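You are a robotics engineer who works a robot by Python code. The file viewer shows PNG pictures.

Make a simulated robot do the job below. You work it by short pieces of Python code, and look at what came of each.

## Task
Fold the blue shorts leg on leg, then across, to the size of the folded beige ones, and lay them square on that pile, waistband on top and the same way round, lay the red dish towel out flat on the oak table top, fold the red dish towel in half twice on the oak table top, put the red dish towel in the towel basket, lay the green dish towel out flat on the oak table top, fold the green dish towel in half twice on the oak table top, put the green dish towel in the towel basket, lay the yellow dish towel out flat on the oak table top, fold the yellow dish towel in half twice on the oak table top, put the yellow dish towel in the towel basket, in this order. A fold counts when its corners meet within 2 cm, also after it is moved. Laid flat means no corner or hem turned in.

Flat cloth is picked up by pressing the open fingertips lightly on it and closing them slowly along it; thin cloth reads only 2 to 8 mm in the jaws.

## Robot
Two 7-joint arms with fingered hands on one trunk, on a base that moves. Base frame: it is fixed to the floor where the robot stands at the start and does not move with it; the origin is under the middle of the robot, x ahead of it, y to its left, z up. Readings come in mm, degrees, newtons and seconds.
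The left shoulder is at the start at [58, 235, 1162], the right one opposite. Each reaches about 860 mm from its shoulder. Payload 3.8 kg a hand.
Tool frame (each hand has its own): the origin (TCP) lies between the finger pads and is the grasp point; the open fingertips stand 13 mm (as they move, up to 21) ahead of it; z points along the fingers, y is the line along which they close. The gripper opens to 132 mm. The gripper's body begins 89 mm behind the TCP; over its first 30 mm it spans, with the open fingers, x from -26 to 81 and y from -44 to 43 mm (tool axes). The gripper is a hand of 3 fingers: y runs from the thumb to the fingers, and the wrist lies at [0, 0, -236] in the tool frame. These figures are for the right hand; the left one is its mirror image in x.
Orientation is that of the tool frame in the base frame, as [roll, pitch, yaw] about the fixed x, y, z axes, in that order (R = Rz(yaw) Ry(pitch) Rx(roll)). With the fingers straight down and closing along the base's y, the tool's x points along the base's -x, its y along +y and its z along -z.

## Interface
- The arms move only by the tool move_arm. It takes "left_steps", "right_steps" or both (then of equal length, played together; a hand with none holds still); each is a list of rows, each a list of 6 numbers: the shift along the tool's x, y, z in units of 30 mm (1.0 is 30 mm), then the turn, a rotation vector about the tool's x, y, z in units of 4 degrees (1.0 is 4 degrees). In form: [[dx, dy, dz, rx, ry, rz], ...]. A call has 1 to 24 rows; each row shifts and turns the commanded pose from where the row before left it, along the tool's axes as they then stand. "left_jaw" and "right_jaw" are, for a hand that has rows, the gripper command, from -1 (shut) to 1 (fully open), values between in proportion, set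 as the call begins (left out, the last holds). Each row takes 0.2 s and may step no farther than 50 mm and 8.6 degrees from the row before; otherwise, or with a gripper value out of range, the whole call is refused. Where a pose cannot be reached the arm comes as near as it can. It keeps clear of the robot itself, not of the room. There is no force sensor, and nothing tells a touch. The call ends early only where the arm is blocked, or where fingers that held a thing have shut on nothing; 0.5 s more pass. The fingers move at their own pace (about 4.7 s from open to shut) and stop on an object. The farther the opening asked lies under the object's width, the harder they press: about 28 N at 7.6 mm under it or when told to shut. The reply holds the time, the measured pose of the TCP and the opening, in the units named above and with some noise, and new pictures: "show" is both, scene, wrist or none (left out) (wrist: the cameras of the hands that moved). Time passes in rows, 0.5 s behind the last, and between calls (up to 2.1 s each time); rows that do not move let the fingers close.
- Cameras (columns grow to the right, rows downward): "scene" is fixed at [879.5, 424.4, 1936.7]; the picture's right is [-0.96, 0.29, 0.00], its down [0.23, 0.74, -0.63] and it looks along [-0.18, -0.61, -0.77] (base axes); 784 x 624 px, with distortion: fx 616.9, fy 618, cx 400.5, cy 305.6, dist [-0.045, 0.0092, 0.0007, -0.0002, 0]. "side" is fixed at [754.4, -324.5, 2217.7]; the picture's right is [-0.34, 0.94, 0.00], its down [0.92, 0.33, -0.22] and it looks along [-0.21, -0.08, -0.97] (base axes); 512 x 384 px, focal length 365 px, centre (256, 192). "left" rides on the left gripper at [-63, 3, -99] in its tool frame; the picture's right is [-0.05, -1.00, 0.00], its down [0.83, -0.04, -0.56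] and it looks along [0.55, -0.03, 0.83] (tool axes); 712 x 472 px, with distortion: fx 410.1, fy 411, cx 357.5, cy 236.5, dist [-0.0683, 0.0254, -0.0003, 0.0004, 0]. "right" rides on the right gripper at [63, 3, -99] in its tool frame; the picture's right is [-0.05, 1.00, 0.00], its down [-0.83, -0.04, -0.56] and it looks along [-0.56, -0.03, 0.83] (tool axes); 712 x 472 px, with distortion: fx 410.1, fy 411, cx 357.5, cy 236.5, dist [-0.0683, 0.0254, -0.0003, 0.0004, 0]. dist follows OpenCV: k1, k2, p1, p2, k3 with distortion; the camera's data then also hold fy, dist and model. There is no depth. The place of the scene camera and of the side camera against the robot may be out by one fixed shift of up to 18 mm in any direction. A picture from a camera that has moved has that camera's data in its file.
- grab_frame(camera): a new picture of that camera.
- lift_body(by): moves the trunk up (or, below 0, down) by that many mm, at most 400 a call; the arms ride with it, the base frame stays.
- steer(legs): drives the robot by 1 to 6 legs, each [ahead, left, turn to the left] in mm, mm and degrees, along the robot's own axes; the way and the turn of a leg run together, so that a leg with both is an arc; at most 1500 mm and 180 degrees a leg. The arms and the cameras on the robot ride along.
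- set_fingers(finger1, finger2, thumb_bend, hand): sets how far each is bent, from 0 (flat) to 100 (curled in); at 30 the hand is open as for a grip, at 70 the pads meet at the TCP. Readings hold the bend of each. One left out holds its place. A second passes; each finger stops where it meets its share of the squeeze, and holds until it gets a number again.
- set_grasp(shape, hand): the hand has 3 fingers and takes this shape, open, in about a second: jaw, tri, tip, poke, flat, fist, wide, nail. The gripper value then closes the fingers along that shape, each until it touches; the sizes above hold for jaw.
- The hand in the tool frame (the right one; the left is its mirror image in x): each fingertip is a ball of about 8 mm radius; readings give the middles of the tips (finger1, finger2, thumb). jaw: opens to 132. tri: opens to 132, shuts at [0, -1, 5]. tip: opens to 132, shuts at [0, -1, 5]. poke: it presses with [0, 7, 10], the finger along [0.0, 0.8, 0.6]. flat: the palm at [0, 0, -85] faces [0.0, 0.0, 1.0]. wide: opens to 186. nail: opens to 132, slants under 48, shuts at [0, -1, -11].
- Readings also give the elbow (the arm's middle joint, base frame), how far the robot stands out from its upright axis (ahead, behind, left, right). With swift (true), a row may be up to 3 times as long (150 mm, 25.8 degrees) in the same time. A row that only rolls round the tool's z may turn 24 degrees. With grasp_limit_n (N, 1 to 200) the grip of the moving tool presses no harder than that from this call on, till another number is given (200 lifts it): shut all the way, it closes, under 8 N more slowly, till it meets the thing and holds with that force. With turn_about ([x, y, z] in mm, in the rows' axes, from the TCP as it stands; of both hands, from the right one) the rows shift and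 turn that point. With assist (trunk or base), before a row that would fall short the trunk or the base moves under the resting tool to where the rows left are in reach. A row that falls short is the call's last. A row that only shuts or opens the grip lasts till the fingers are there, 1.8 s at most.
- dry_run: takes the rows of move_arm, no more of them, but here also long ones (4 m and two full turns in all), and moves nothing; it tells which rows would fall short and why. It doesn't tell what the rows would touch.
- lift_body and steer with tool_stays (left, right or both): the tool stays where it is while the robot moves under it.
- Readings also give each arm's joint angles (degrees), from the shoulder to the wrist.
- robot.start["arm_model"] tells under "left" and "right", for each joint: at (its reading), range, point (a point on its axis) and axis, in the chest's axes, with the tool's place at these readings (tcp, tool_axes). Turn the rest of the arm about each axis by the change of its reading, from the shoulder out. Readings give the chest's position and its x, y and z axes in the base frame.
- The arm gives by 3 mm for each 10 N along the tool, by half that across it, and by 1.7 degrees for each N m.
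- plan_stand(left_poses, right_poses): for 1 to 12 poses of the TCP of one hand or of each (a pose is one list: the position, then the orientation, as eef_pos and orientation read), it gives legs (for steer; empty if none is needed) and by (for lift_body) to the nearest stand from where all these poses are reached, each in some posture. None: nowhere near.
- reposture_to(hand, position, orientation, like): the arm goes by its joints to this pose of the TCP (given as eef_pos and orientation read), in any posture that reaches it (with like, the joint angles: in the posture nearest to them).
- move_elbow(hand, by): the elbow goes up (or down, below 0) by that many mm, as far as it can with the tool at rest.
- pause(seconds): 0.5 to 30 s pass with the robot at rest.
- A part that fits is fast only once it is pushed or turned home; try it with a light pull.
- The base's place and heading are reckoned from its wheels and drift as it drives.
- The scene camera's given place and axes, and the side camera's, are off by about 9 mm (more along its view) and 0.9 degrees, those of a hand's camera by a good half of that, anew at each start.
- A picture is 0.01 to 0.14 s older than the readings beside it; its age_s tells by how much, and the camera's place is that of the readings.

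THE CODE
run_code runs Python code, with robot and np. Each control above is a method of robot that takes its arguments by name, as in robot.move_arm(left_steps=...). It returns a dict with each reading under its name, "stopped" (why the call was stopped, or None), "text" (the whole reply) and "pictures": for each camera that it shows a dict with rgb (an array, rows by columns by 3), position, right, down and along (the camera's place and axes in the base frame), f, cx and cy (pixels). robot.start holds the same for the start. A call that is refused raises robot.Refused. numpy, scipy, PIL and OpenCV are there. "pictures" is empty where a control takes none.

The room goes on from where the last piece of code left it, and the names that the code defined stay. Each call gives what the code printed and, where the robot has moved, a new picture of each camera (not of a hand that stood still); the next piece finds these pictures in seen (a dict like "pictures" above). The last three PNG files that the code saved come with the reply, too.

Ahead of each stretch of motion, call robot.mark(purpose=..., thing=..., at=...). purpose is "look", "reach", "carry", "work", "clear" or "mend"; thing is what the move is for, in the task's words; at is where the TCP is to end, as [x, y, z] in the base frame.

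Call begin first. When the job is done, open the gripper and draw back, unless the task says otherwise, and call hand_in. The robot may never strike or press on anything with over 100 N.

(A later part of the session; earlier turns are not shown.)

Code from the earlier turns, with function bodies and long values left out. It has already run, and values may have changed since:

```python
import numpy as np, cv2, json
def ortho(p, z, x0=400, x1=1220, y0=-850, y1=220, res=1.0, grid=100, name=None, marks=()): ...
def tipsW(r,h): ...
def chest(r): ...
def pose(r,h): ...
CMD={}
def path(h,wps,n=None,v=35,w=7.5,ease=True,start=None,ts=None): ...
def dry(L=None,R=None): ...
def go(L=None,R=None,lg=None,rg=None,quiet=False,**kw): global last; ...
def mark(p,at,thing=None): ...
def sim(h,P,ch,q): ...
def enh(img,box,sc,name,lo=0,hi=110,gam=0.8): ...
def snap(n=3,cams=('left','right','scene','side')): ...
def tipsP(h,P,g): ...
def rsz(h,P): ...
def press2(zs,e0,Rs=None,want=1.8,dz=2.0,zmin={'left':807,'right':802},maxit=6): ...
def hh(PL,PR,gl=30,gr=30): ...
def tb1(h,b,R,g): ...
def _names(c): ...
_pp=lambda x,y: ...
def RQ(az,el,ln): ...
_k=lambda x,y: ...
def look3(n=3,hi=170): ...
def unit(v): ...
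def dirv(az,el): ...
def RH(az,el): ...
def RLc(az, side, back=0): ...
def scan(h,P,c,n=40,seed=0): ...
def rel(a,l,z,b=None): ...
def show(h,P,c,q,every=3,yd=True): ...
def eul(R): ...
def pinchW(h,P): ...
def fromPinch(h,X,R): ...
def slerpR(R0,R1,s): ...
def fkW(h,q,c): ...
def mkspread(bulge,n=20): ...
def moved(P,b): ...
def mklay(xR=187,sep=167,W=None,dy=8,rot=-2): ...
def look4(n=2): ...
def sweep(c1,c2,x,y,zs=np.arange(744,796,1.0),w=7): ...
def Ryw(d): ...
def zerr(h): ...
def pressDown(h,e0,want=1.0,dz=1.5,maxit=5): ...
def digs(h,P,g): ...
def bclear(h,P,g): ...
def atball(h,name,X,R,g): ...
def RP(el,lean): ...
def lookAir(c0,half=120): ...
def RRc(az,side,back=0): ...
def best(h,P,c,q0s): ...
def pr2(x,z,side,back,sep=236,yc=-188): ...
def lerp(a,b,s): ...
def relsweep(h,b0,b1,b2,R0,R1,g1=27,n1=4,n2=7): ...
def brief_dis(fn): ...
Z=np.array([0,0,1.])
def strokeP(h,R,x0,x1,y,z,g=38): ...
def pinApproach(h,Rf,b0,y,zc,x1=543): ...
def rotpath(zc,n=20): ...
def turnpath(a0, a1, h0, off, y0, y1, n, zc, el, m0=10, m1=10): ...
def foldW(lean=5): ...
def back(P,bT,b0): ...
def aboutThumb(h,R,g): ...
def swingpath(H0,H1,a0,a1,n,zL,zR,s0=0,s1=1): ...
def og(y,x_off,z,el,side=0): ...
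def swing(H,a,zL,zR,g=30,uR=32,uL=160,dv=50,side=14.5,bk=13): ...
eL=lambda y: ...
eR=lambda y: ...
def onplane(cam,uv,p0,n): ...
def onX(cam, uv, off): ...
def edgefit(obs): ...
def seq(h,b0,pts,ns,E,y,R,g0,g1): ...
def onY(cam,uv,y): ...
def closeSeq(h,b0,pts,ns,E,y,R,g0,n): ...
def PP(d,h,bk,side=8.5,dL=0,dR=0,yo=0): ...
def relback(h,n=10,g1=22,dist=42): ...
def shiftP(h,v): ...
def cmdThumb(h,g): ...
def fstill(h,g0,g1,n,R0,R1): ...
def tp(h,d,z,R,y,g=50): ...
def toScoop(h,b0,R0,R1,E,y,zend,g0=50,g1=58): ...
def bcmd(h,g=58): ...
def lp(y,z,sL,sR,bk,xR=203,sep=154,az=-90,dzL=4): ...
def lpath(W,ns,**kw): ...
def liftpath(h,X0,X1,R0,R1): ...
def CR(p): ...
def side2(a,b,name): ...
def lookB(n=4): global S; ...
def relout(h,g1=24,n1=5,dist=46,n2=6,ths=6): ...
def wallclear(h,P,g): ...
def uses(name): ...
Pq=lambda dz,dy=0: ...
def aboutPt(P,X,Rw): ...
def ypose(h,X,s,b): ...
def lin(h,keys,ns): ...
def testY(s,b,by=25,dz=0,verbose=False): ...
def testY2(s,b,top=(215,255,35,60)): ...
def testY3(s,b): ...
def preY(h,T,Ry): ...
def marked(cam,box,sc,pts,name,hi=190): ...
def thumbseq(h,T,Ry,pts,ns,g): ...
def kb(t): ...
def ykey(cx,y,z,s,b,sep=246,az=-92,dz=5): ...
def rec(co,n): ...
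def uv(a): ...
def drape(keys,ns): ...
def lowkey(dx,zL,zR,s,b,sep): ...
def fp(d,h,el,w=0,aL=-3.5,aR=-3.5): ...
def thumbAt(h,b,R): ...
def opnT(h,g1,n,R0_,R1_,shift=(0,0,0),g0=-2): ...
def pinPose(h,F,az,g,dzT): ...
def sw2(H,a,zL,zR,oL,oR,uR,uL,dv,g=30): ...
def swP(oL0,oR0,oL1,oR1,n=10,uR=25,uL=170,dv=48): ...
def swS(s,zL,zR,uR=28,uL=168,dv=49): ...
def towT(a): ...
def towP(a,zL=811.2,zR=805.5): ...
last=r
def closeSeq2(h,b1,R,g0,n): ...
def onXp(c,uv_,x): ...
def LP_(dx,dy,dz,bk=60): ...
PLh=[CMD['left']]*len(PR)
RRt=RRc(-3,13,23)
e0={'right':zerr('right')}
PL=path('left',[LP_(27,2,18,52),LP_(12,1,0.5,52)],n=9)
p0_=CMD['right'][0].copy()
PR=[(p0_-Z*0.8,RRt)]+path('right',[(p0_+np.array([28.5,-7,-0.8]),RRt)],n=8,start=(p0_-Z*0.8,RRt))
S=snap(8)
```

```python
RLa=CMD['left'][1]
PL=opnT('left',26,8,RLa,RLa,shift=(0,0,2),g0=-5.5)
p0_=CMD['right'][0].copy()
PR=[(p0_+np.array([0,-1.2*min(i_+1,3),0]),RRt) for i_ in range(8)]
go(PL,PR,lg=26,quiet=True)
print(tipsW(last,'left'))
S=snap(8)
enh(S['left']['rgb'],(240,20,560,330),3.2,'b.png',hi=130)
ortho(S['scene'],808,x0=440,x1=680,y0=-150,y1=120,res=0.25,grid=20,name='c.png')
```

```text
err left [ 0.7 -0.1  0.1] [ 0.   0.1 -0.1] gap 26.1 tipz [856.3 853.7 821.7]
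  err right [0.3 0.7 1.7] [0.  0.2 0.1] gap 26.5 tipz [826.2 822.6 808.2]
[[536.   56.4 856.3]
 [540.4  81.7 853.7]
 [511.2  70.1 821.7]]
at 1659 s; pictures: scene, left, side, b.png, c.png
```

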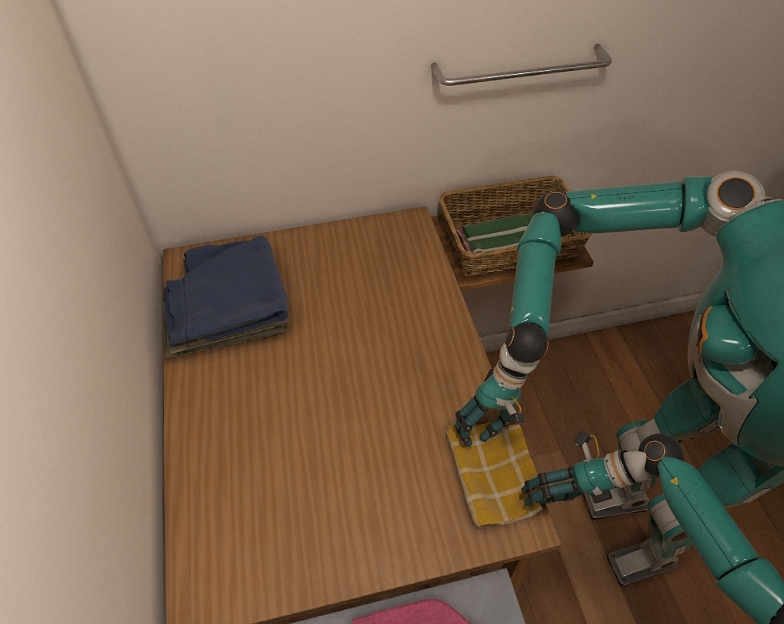

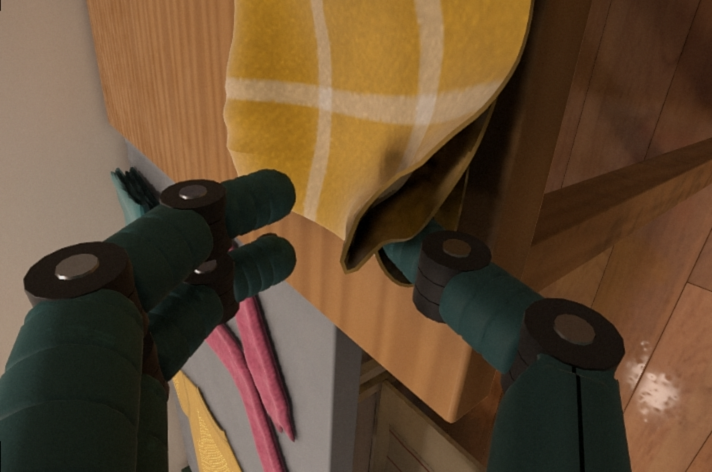

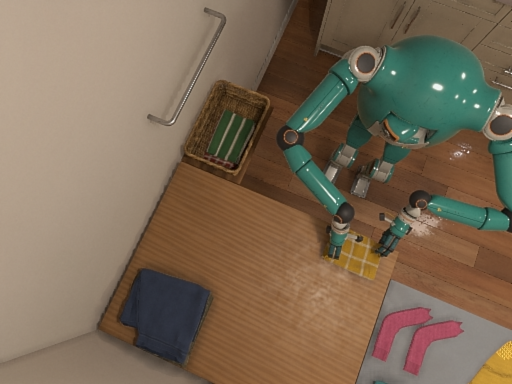

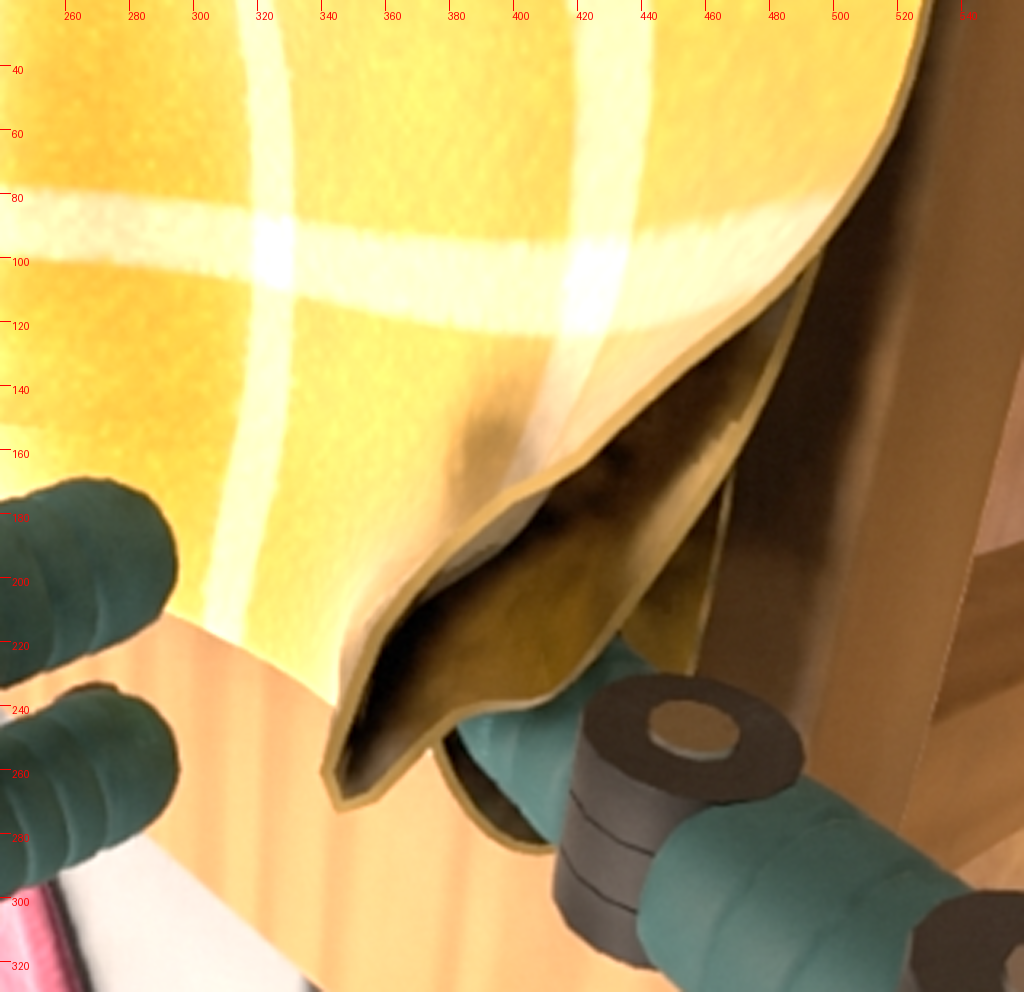

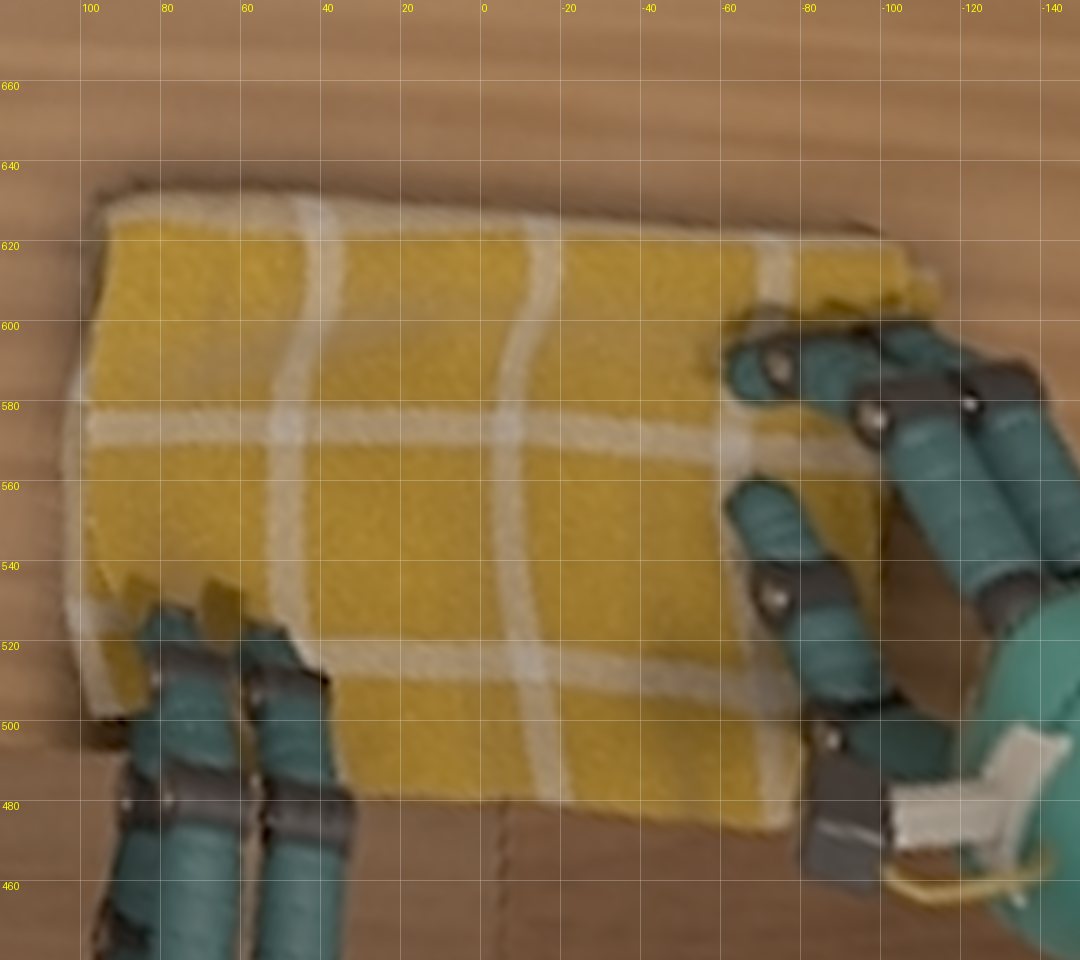

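```python
print(last['right_joints'] if 'right_joints' in last else [k for k in last.keys()])
PLpin=tb1('left',[521,72,812],RLc(-3,8.5,50),26)
for az_,sd_,bk_ in [(87,13,25),(87,20,25),(70,15,25),(55,15,25),(45,20,20),(30,25,15),(60,25,30),(87,0,35),(87,10,40)]:
    P_=tb1('right',[597,70,809],RRc(az_,sd_,bk_),26)
    print(az_,sd_,bk_,hh([PLpin],[P_],26,26),np.round(tipsP('right',P_,26)[:2]).tolist())
```

```text
['stopped', 'text', 't', 'left_eef_pos', 'left_orientation', 'left_finger_gap', 'left_shape', 'left_bend', 'left_fingertips', 'left_joint angles', 'left_elbow', 'right_eef_pos', 'right_orientation', 'right_finger_gap', 'right_shape', 'right_bend', 'right_fingertips', 'right_joint angles', 'right_elbow', "left joints allow a turn about the tool's z of", "right joints allow a turn about the tool's z of", 'trunk travel left (down, up)', 'robot x, y, heading', 'stands out', 'chest position', 'chest axes', 'pictures']
87 13 25 [5] [[587.0, 108.0, 829.0], [611.0, 109.0, 824.0]]
87 20 25 [16] [[588.0, 107.0, 830.0], [610.0, 109.0, 823.0]]
70 15 25 [-1] [[599.0, 109.0, 829.0], [621.0, 103.0, 824.0]]
55 15 25 [-7] [[609.0, 107.0, 829.0], [629.0, 96.0, 824.0]]
45 20 20 [3] [[616.0, 105.0, 827.0], [634.0, 91.0, 819.0]]
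30 25 15 [11] [[626.0, 99.0, 825.0], [639.0, 82.0, 815.0]]
60 25 30 [12] [[604.0, 105.0, 834.0], [626.0, 98.0, 825.0]]
87 0 35 [1] [[587.0, 105.0, 833.0], [611.0, 104.0, 833.0]]
87 10 40 [20] [[587.0, 102.0, 837.0], [611.0, 103.0, 834.0]]
at 1659 s; pictures: none, as the robot has not moved
```

```python
print(last['t'],tipsW(last,'left'),tipsW(last,'right'))
print(last['right_joint angles'],last["right joints allow a turn about the tool's z of"])
ch_=chest(last); q_=np.array(last['right_joint angles'],float)
PLpin=tb1('left',[521,72,812],RLc(-3,8.5,50),26)
for az_,sd_,bk_ in [(87,22,30),(75,25,35),(60,30,35),(45,32,30),(30,35,22),(15,38,20),(-3,45,12)]:
    Rr_=RRc(az_,sd_,bk_)
    P_=path('right',[tb1('right',[560,-80,850],RRt,26),tb1('right',[600,0,862],slerpR(RRt,Rr_,0.7),26),tb1('right',[599,68,840],Rr_,26),tb1('right',[599,68,809],Rr_,26)],n=20)
    print('---',az_,sd_,bk_,min(hh([PLpin]*20,P_,26,26)),hh([PLpin],[P_[-1]],26,26),np.round(tipsP('right',P_[-1],26)[:2]).tolist())
    o_=show('right',P_,ch_,q_,every=30,yd=False)
```

```text
1658.5 [[536.   56.4 856.3]
 [540.4  81.7 853.7]
 [511.2  70.1 821.7]] [[595.3 -72.5 826.2]
 [597.3 -95.8 822.6]
 [556.2 -82.2 808.2]]
[85.7, 42.1, -74.2, 89.6, 62.3, -59.9, 66.4] [170.0, -250.0]
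--- 87 22 30 19 [24] [[590.0, 103.0, 834.0], [612.0, 106.0, 826.0]]
r 19 51.0 [ 99.   2. -76.  11. 122. -77. -74.] el [ 331. -141. 1090.] tcp [602.  84. 823.] 501 (400, 581, 691)
--- 75 25 35 21 [28] [[597.0, 101.0, 837.0], [619.0, 101.0, 829.0]]
r 19 38.2 [ 96.   4. -69.  11. 122. -74. -69.] el [ 333. -153. 1081.] tcp [605.  82. 825.] 489 (400, 569, 668)
--- 60 30 35 21 [25] [[605.0, 100.0, 838.0], [627.0, 96.0, 828.0]]
r 19 26.2 [ 94.   4. -63.  11. 119. -72. -60.] el [ 333. -159. 1075.] tcp [609.  80. 824.] 483 (400, 563, 656)
--- 45 32 30 16 [18] [[615.0, 99.0, 835.0], [634.0, 89.0, 824.0]]
r 19 11.9 [ 94.   4. -58.  11. 112. -69. -46.] el [ 332. -158. 1075.] tcp [612.  78. 823.] 484 (400, 565, 659)
--- 30 35 22 10 [20] [[626.0, 95.0, 831.0], [640.0, 80.0, 818.0]]
r 19 6.3 [ 94.   3. -56.  11. 109. -67. -29.] el [ 332. -156. 1076.] tcp [616.  75. 820.] 486 (400, 567, 663)
--- 15 38 20 5 [13] [[632.0, 87.0, 830.0], [642.0, 70.0, 816.0]]
r 19 0.1 [ 86.  14. -58.  37. 101. -57.  -2.] el [ 334. -225. 1045.] tcp [618.  70. 820.] 417 (400, 497, 655)
--- -3 45 12 0 [3] [[639.0, 75.0, 826.0], [641.0, 57.0, 809.0]]
r 19 0.2 [ 81.  19. -57.  48.  98. -50.  21.] el [ 325. -259. 1026.] tcp [619.  64. 817.] 383 (399, 463, 640)
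at 1659 s; pictures: none, as the robot has not moved
```

```python
res_=[]
for az_ in (30,45,60,75,90):
  for sd_ in (-10,0,10,20,30):
    for bk_ in (30,40,50):
        Rr_=RRc(az_,sd_,bk_)
        Pe_=tb1('right',[603,66,809],Rr_,20)
        c_=hh([PLpin],[Pe_],26,20)[0]
        if c_<12: continue
        P_=path('right',[tb1('right',[560,-80,850],RRt,20),tb1('right',[600,0,862],slerpR(RRt,Rr_,0.8),20),tb1('right',[612,66,809],Rr_,20)],n=14)
        o_=sim('right',P_,ch_,q_); x_=o_[-1]
        res_.append((az_,sd_,bk_,c_,round(x_[0],1),np.round(x_[1]).tolist()))
for r_ in res_:
    if r_[4]<2: print(r_)
```

```text
(45, 30, 40, 18, 0.3, [91.0, 5.0, -52.0, 13.0, 112.0, -65.0, -55.0])
(45, 30, 50, 24, 0.1, [81.0, 15.0, -51.0, 36.0, 113.0, -55.0, -54.0])
(60, 20, 50, 24, 0.1, [85.0, 12.0, -53.0, 29.0, 113.0, -60.0, -64.0])
(75, 0, 50, 14, 0.1, [82.0, 21.0, -61.0, 52.0, 104.0, -45.0, -53.0])
(75, 10, 50, 22, 0.2, [88.0, 9.0, -53.0, 22.0, 114.0, -63.0, -75.0])
(90, 0, 40, 14, 0.4, [95.0, 4.0, -58.0, 12.0, 109.0, -67.0, -81.0])
(90, 0, 50, 13, 0.3, [91.0, 6.0, -53.0, 13.0, 115.0, -67.0, -89.0])
at 1659 s; pictures: none, as the robot has not moved
```

```python
RLp=RLc(-3,8.5,49)
PL=path('left',[tb1('left',[517,71.5,817],RLc(-3,8.5,50),26),tb1('left',[521,72,814],RLp,26)],n=4)
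mark('mend',PL[-1][0])
go(PL,None,quiet=True)
e0={'left':zerr('left')}; print(e0)
press2({'left':CMD['left'][0][2]-4.5},e0,want=2.3,dz=1.5,zmin={'left':CMD['left'][0][2]-9})
print(tipsW(last,'left'))
S=snap(8)
enh(S['left']['rgb'],(240,20,560,330),3.2,'b.png',hi=130)
ortho(S['scene'],808,x0=440,x1=680,y0=-150,y1=120,res=0.25,grid=20,name='c.png')
```

```text
err left [0.4 0.4 0.3] [ 0.1  0.1 -0.1] gap 26.1 tipz [847.4 844.6 814.2]
{'left': np.float64(0.3399631211772203)}
  err left [ 0.4 -0.   1.1] [ 0.1  0.1 -0.1] gap 25.7 tipz [843.7 840.9 811.1]
left 828.6 preload 0.8 tipz [843.7 840.9 811.1]
  err left [0.6 0.1 1.8] [ 0.1  0.1 -0.1] gap 26.9 tipz [842.5 839.7 811.4]
left 826.7 preload 1.47 tipz [842.5 839.7 811.4]
  err left [0.3 0.1 2.9] [ 0.1  0.  -0.1] gap 26.1 tipz [842.6 839.9 811.5]
left 825.7 preload 2.61 tipz [842.6 839.9 811.5]
[[547.4  58.3 842.6]
 [551.6  83.6 839.9]
 [520.5  72.3 811.5]]
at 1662 s; pictures: scene, left, side, b.png, c.png
```

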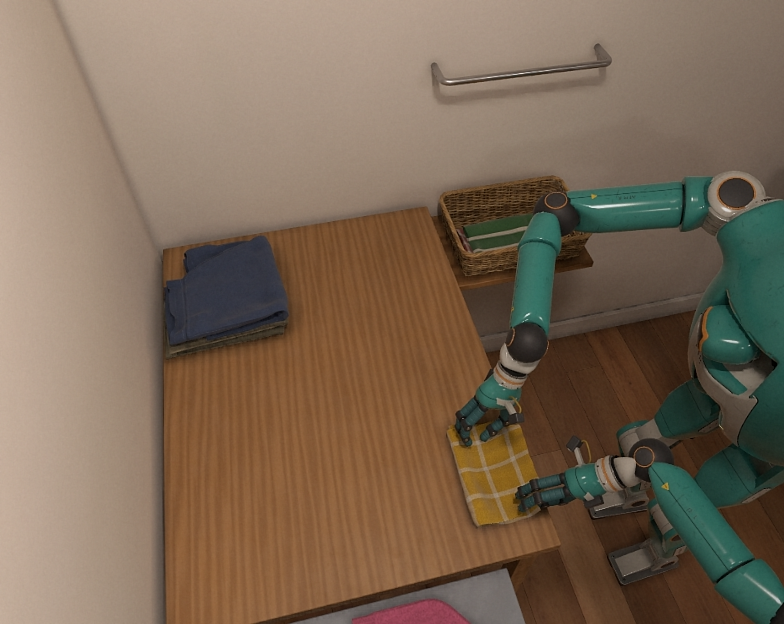

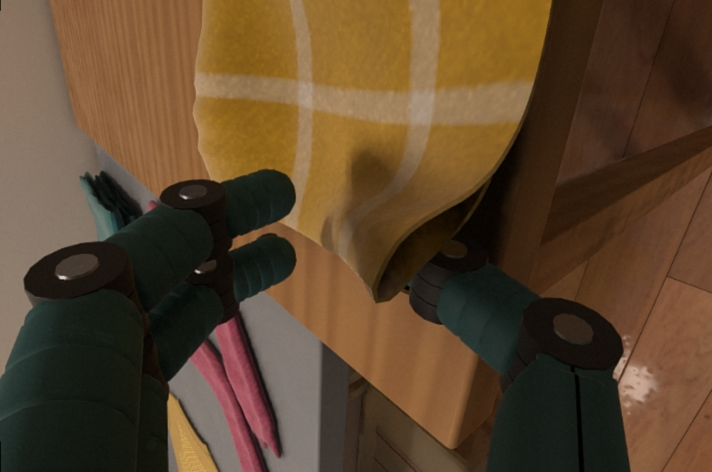

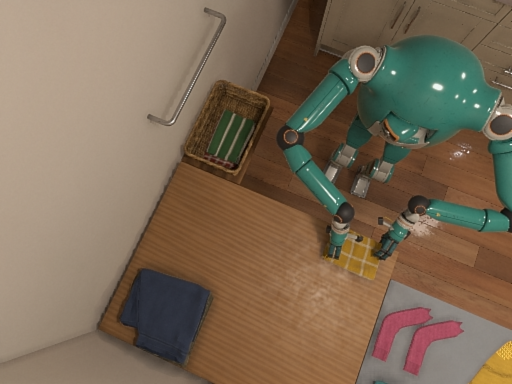

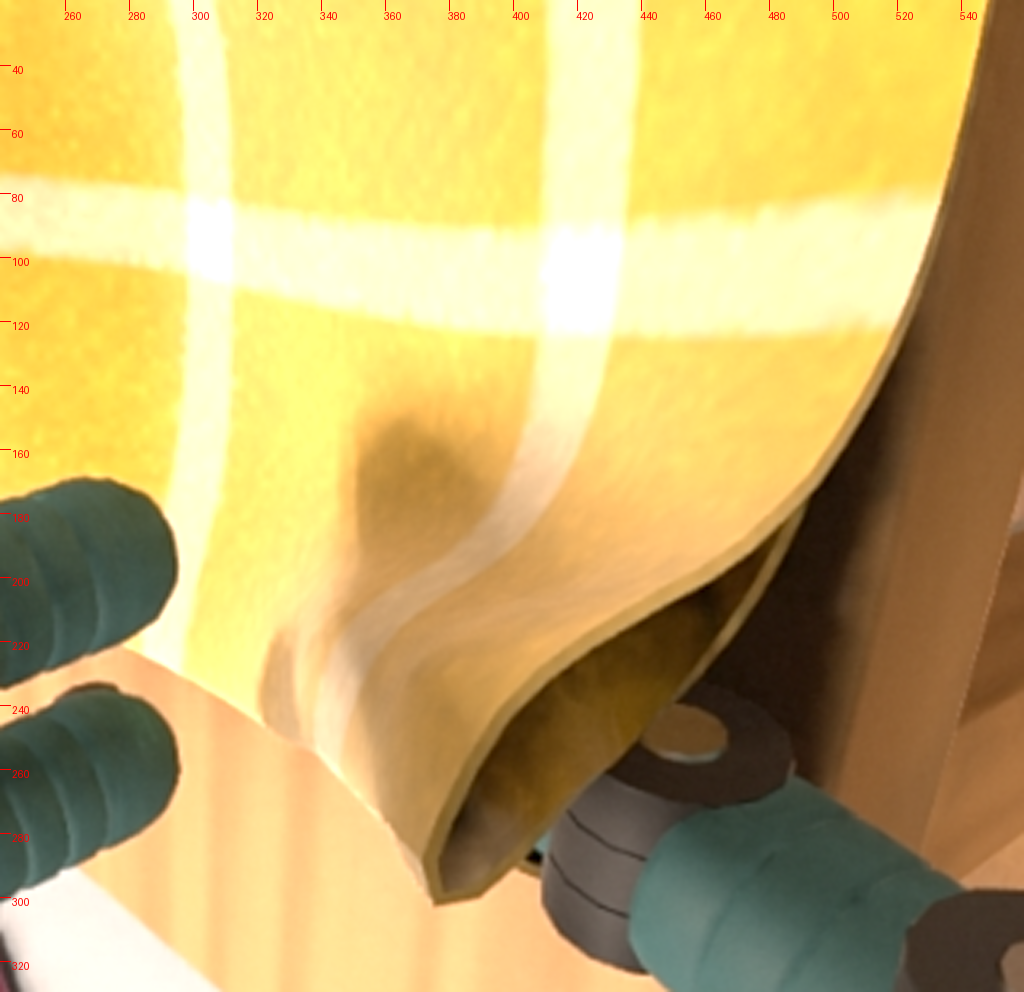

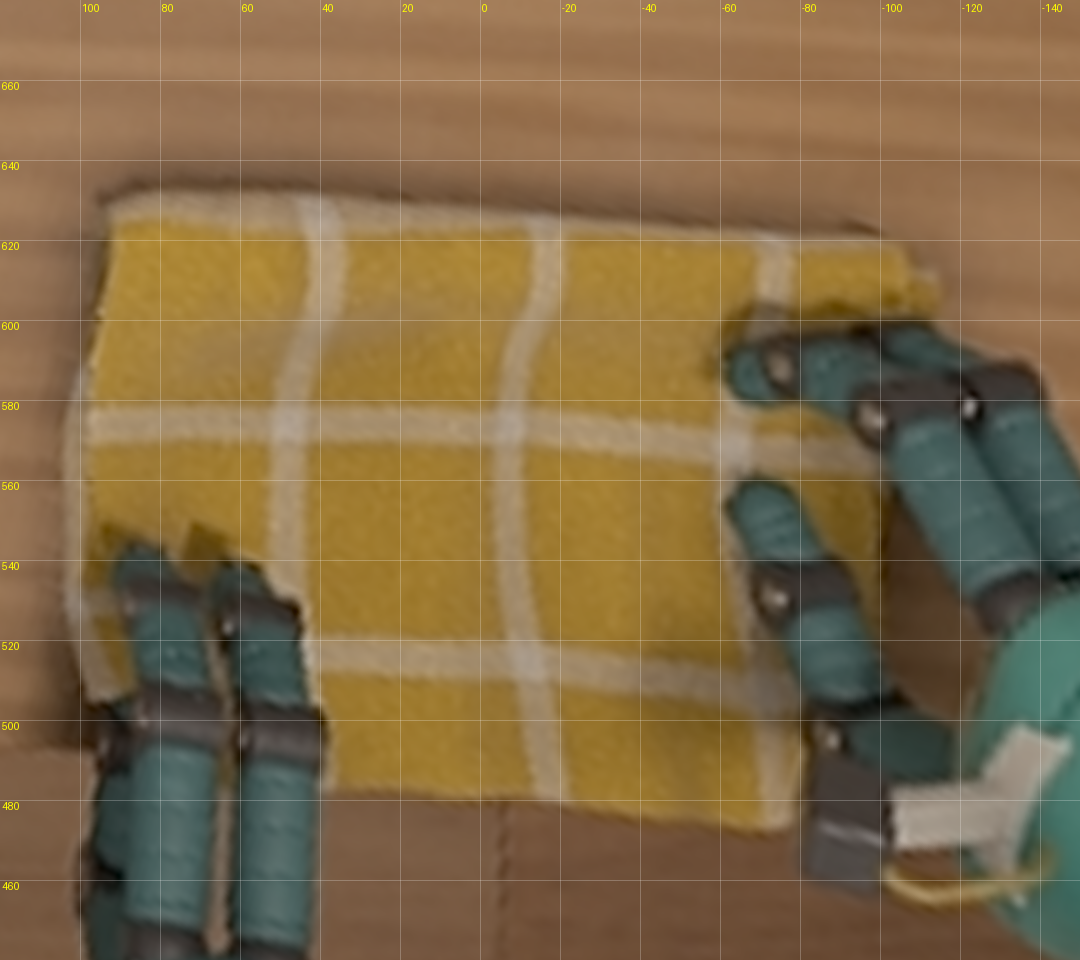

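```python
Rd_=RRc(48,28,47)
PR=path('right',[tb1('right',[556,-82,835],RRt,26),tb1('right',[575,-60,858],slerpR(RRt,Rd_,0.3),26),tb1('right',[603,10,858],slerpR(RRt,Rd_,0.85),26),tb1('right',[602,62,838],Rd_,26),tb1('right',[601,66,824],Rd_,26)],n=18)
print(rsz('right',PR),hh([CMD['left']]*18,PR,26,26))
o_=show('right',PR,chest(last),np.array(last['right_joint angles'],float),every=6,yd=False)
if dry(None,PR):
    mark('mend',PR[-1][0])
    go(None,PR[:5],quiet=True)
    S=snap(6)
    enh(S['right']['rgb'],(0,60,560,460),1.9,'a.png',hi=200)
    ortho(S['scene'],808,x0=440,x1=680,y0=-150,y1=120,res=0.25,grid=20,name='c.png')
```

```text
([13, 18, 10, 10, 10, 9, 8, 8, 9, 9, 10, 11, 11, 13, 19, 25, 18, 11], [0.0, 0.6, 4.5, 4.5, 4.5, 4.5, 4.5, 4.5, 4.5, 4.5, 4.5, 4.5, 4.5, 4.5, 3.8, 3.7, 3.0, 0.0]) [73, 80, 83, 87, 89, 91, 91, 88, 83, 77, 71, 65, 58, 51, 40, 29, 21, 22]
r 5 0.1 [ 87.  45. -70.  88.  74. -52.  42.] el [ 311. -386. 1097.] tcp [591. -60. 872.] 256 (279, 335, 580)
r 11 0.1 [ 82.  36. -61.  70.  98. -48.  -8.] el [ 317. -351. 1061.] tcp [612.  -9. 875.] 291 (324, 371, 572)
r 17 0.1 [ 83.  17. -54.  42. 110. -56. -46.] el [ 328. -249. 1031.] tcp [610.  73. 842.] 393 (399, 473, 627)
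every row is in reach
  err right [ 0.7 -0.8 -0.1] [-0.1  0.2  0.1] gap 26.5 tipz [877.5 872.4 855.8]
at 1664 s; pictures: scene, right, side, a.png, c.png
```

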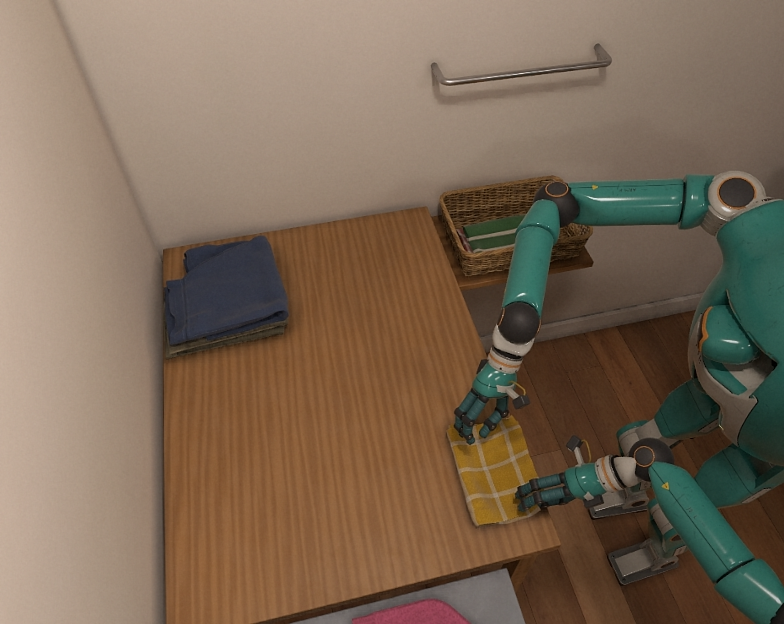

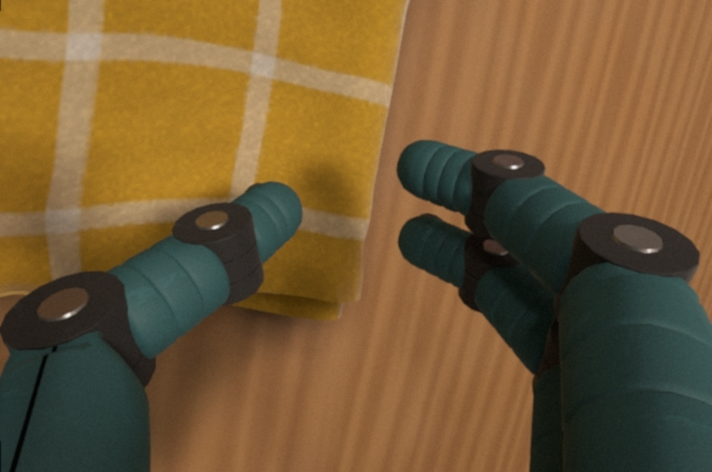

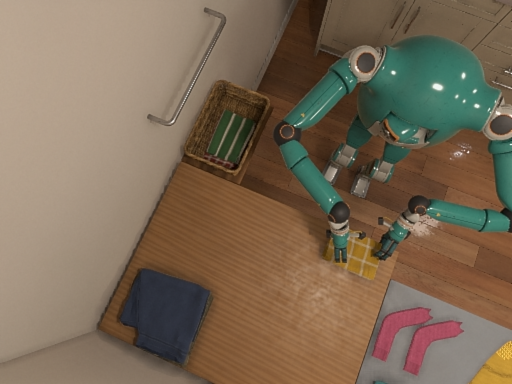

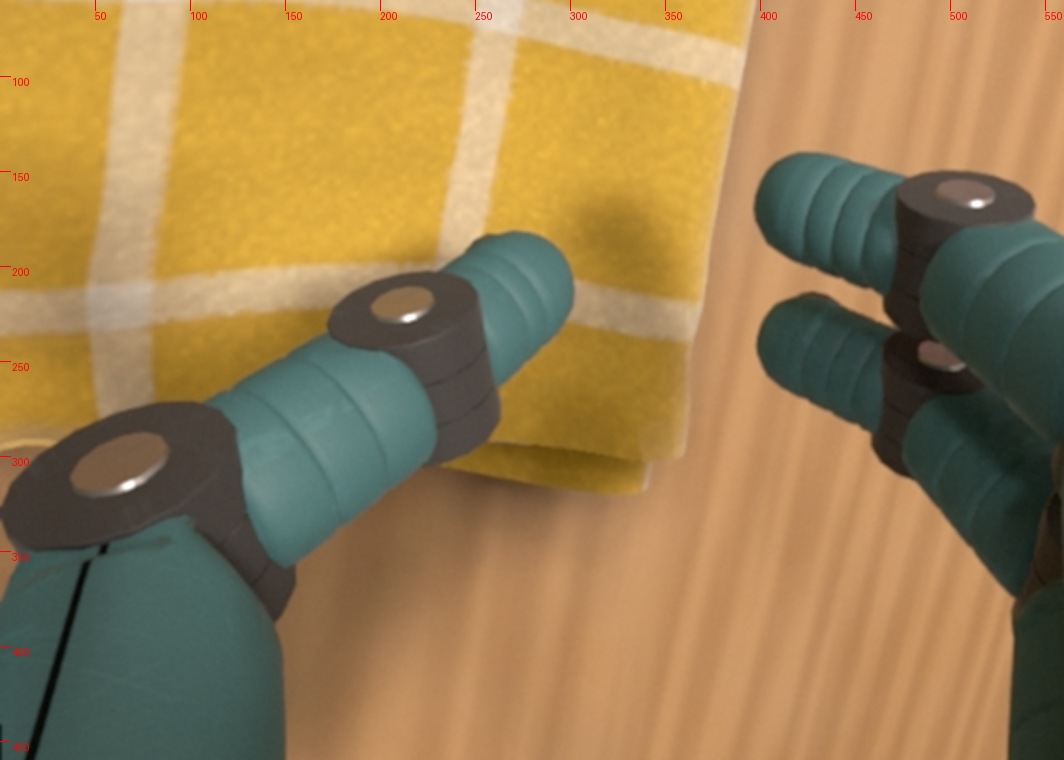

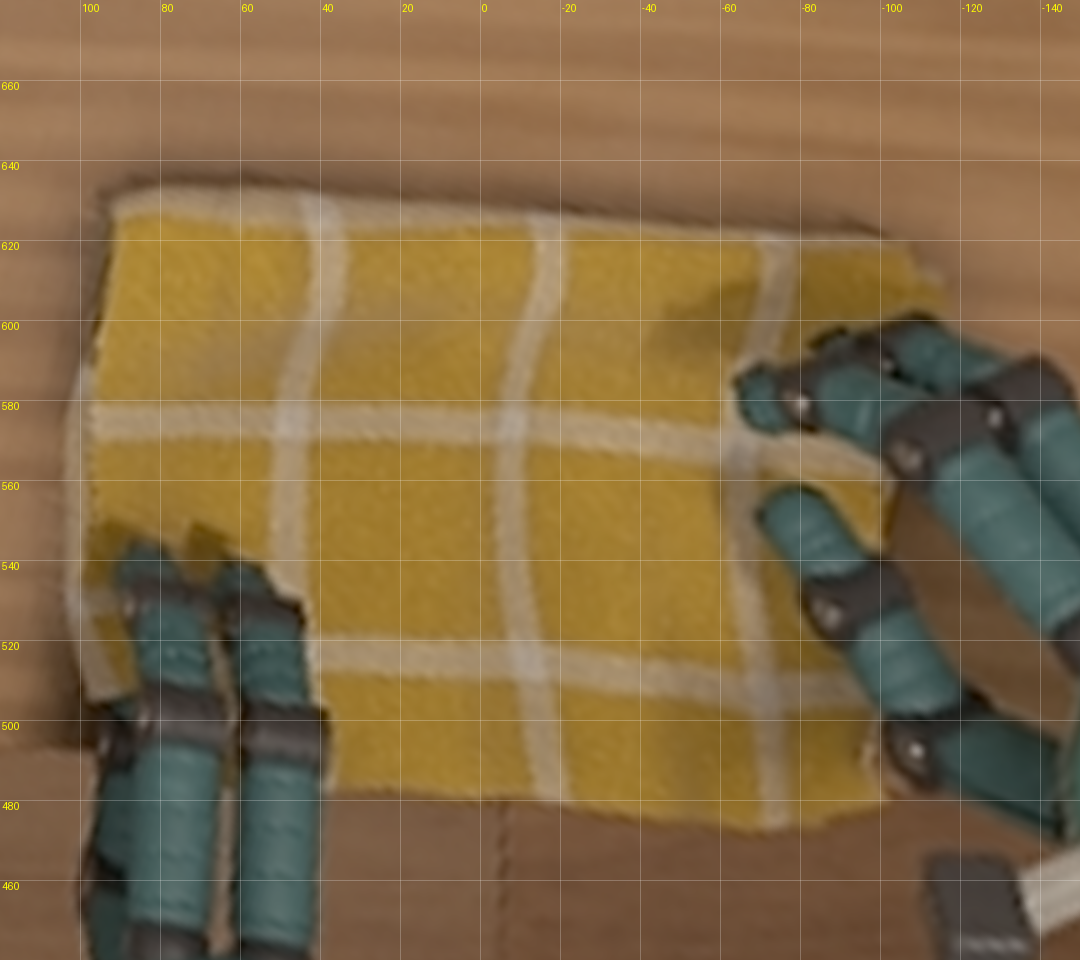

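```python
go(None,PR[5:],quiet=True)
print(tipsW(last,'right'),tipsW(last,'left'))
S=snap(6)
enh(S['right']['rgb'],(0,0,712,472),1.5,'a.png',hi=200)
enh(S['left']['rgb'],(0,0,712,472),1.5,'b.png',hi=200)
```

```text
err right [ 0.6  0.1 -0. ] [ 0.2 -0.  -0.1] gap 26.5 tipz [858.2 852.3 823.9]
[[610.6  91.6 858.2]
 [632.1  83.9 852.3]
 [601.5  65.5 823.9]] [[548.   58.1 844.2]
 [552.3  83.4 841.5]
 [522.   71.9 811.7]]
at 1667 s; pictures: scene, right, side, a.png, b.png
```

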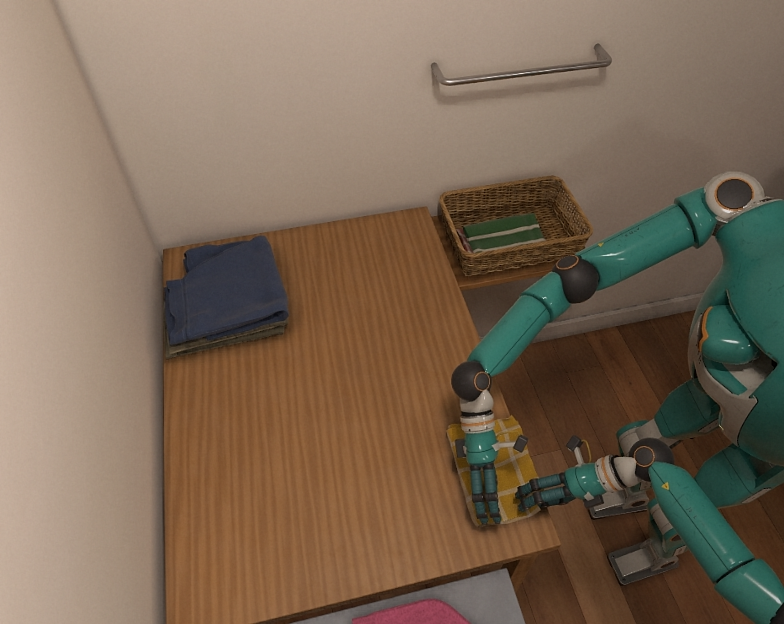

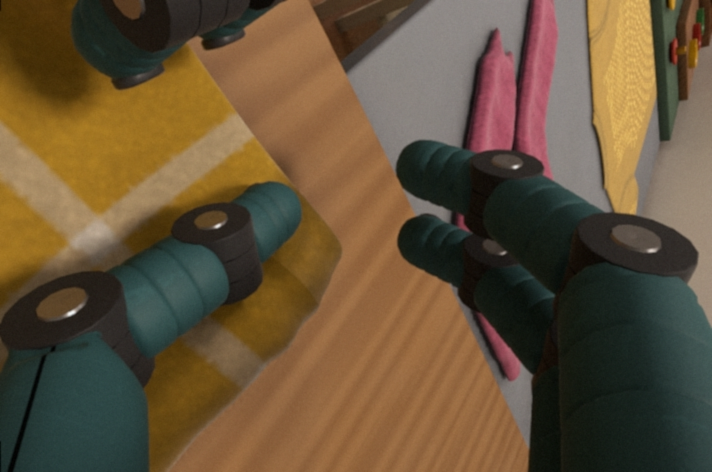

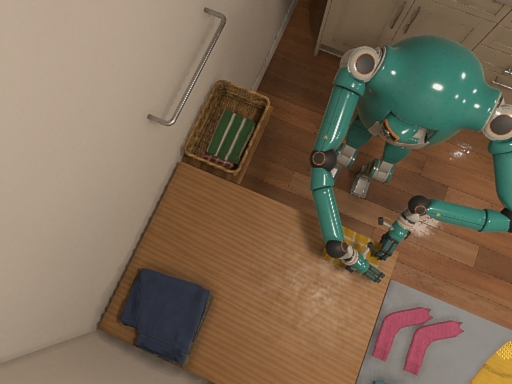

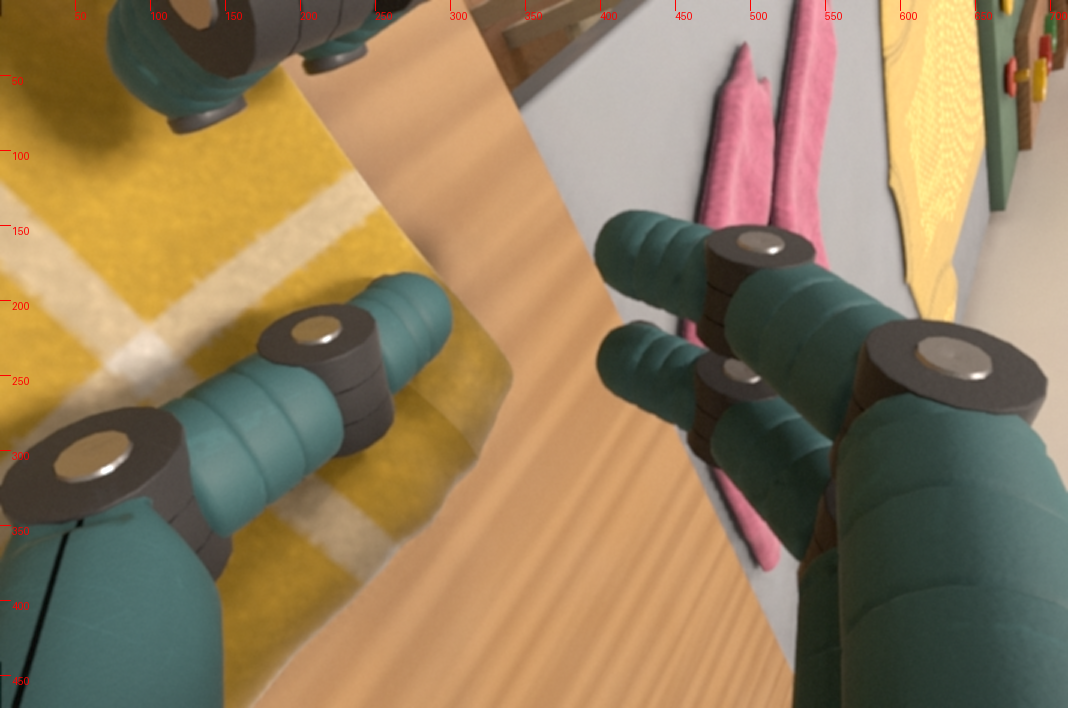

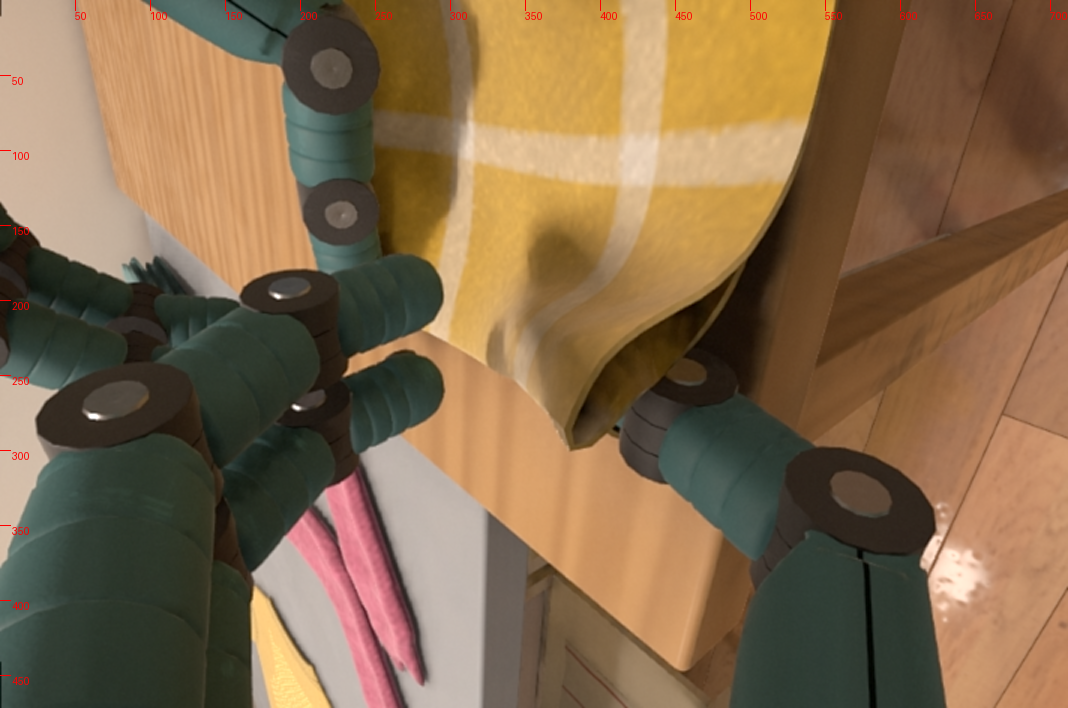

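```python
print(pose(last,'left')[0]-CMD['left'][0])
e0={'right':zerr('right')}; print(e0)
pR_=CMD['right'][0].copy()
PR=[(pR_-Z*z_,Rd_) for z_ in (6,11,13.5)]
go([CMD['left']]*3,PR,quiet=True)
print(tipsW(last,'left')[2],tipsW(last,'right')[2])
```

```text
[ 1.  -0.2  4.5]
{'right': np.float64(-0.04781037210261729)}
  err left [ 1.  -0.1  4.3] [ 0.  -0.1 -0.1] gap 26.1 tipz [844.  841.3 811.5]
  err right [ 0.3 -0.4 -0. ] [ 0.1  0.  -0.1] gap 26.5 tipz [844.7 838.8 810.4]
[522.   72.  811.5] [601.2  64.9 810.4]
at 1668 s; pictures: scene, right, side
```

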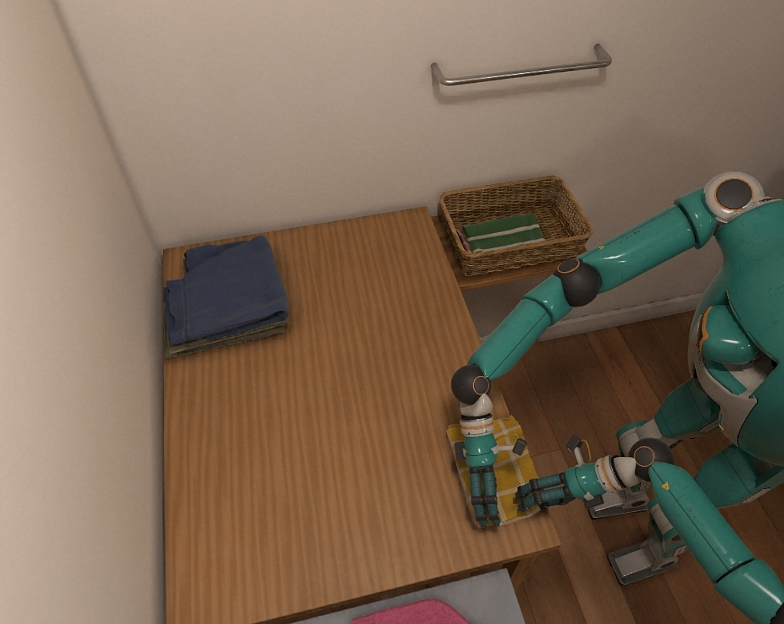

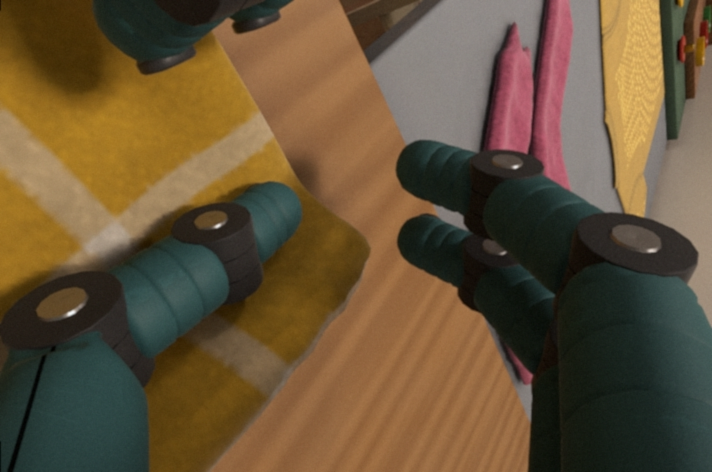

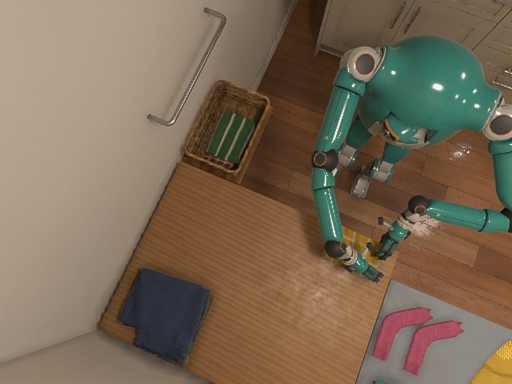

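```python
CMD['left']=(pose(last,'left')[0].copy(),CMD['left'][1])
print(last['left_fingertips'])
e0={'left':0.0,'right':0.0}
press2({'left':CMD['left'][0][2]-3.5,'right':CMD['right'][0][2]-2.0},e0,want=1.5,dz=1.5,zmin={'left':CMD['left'][0][2]-4.0,'right':CMD['right'][0][2]-7},maxit=4)
print(last['left_fingertips'],last['right_fingertips'])
S=snap(6); S_b=S
enh(S['right']['rgb'],(0,0,712,472),1.5,'a.png',hi=200)
enh(S['left']['rgb'],(0,0,712,472),1.5,'b.png',hi=200)
```

```text
[[-12.4, 21.2, 4.9], [13.4, 21.0, 5.1], [0.0, -20.9, 4.2]]
  err left [-0.4 -0.3  1.9] [ 0.  -0.1 -0.1] gap 26.5 tipz [842.4 839.7 811.7]
  err right [ 0.4 -0.4  0.4] [ 0.  -0.1 -0.1] gap 26.5 tipz [843.1 837.2 808.8]
left 826.5 preload 1.9 tipz [842.4 839.7 811.7]
right 826.8 preload 0.35 tipz [843.1 837.2 808.8]
  err left [-0.5 -0.3  1.8] [ 0.  -0.1 -0.1] gap 26.5 tipz [842.3 839.6 811.6]
  err right [ 0.4 -0.4  0.8] [ 0.1  0.  -0.2] gap 26.1 tipz [842.  836.1 807.9]
left 826.5 preload 1.8 tipz [842.3 839.6 811.6]
right 825.3 preload 0.75 tipz [842.  836.1 807.9]
  err left [-0.1 -0.3  2.2] [ 0.  -0.1 -0.1] gap 26.9 tipz [842.7 840.  812. ]
  err right [0.6 0.3 0.9] [ 0.1  0.  -0.1] gap 27.3 tipz [841.2 835.3 808.4]
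left 826.5 preload 2.2 tipz [842.7 840.  812. ]
right 824.4 preload 0.89 tipz [841.2 835.3 808.4]
  err left [-0.4  0.   2.7] [ 0.  -0.1 -0.1] gap 26.1 tipz [843.2 840.5 810.8]
  err right [0.6 0.3 1.8] [ 0.  -0.1 -0.1] gap 26.9 tipz [841.3 835.4 807.3]
left 826.5 preload 2.7 tipz [843.2 840.5 810.8]
right 823.6 preload 1.75 tipz [841.3 835.4 807.3]
[[-12.4, 21.2, 4.9], [13.4, 21.0, 5.1], [0.2, -20.4, 4.6]] [[11.6, 20.8, 5.1], [-12.0, 22.4, 4.3], [-0.6, -21.1, 4.1]]
at 1670 s; pictures: scene, right, side, a.png, b.png
```

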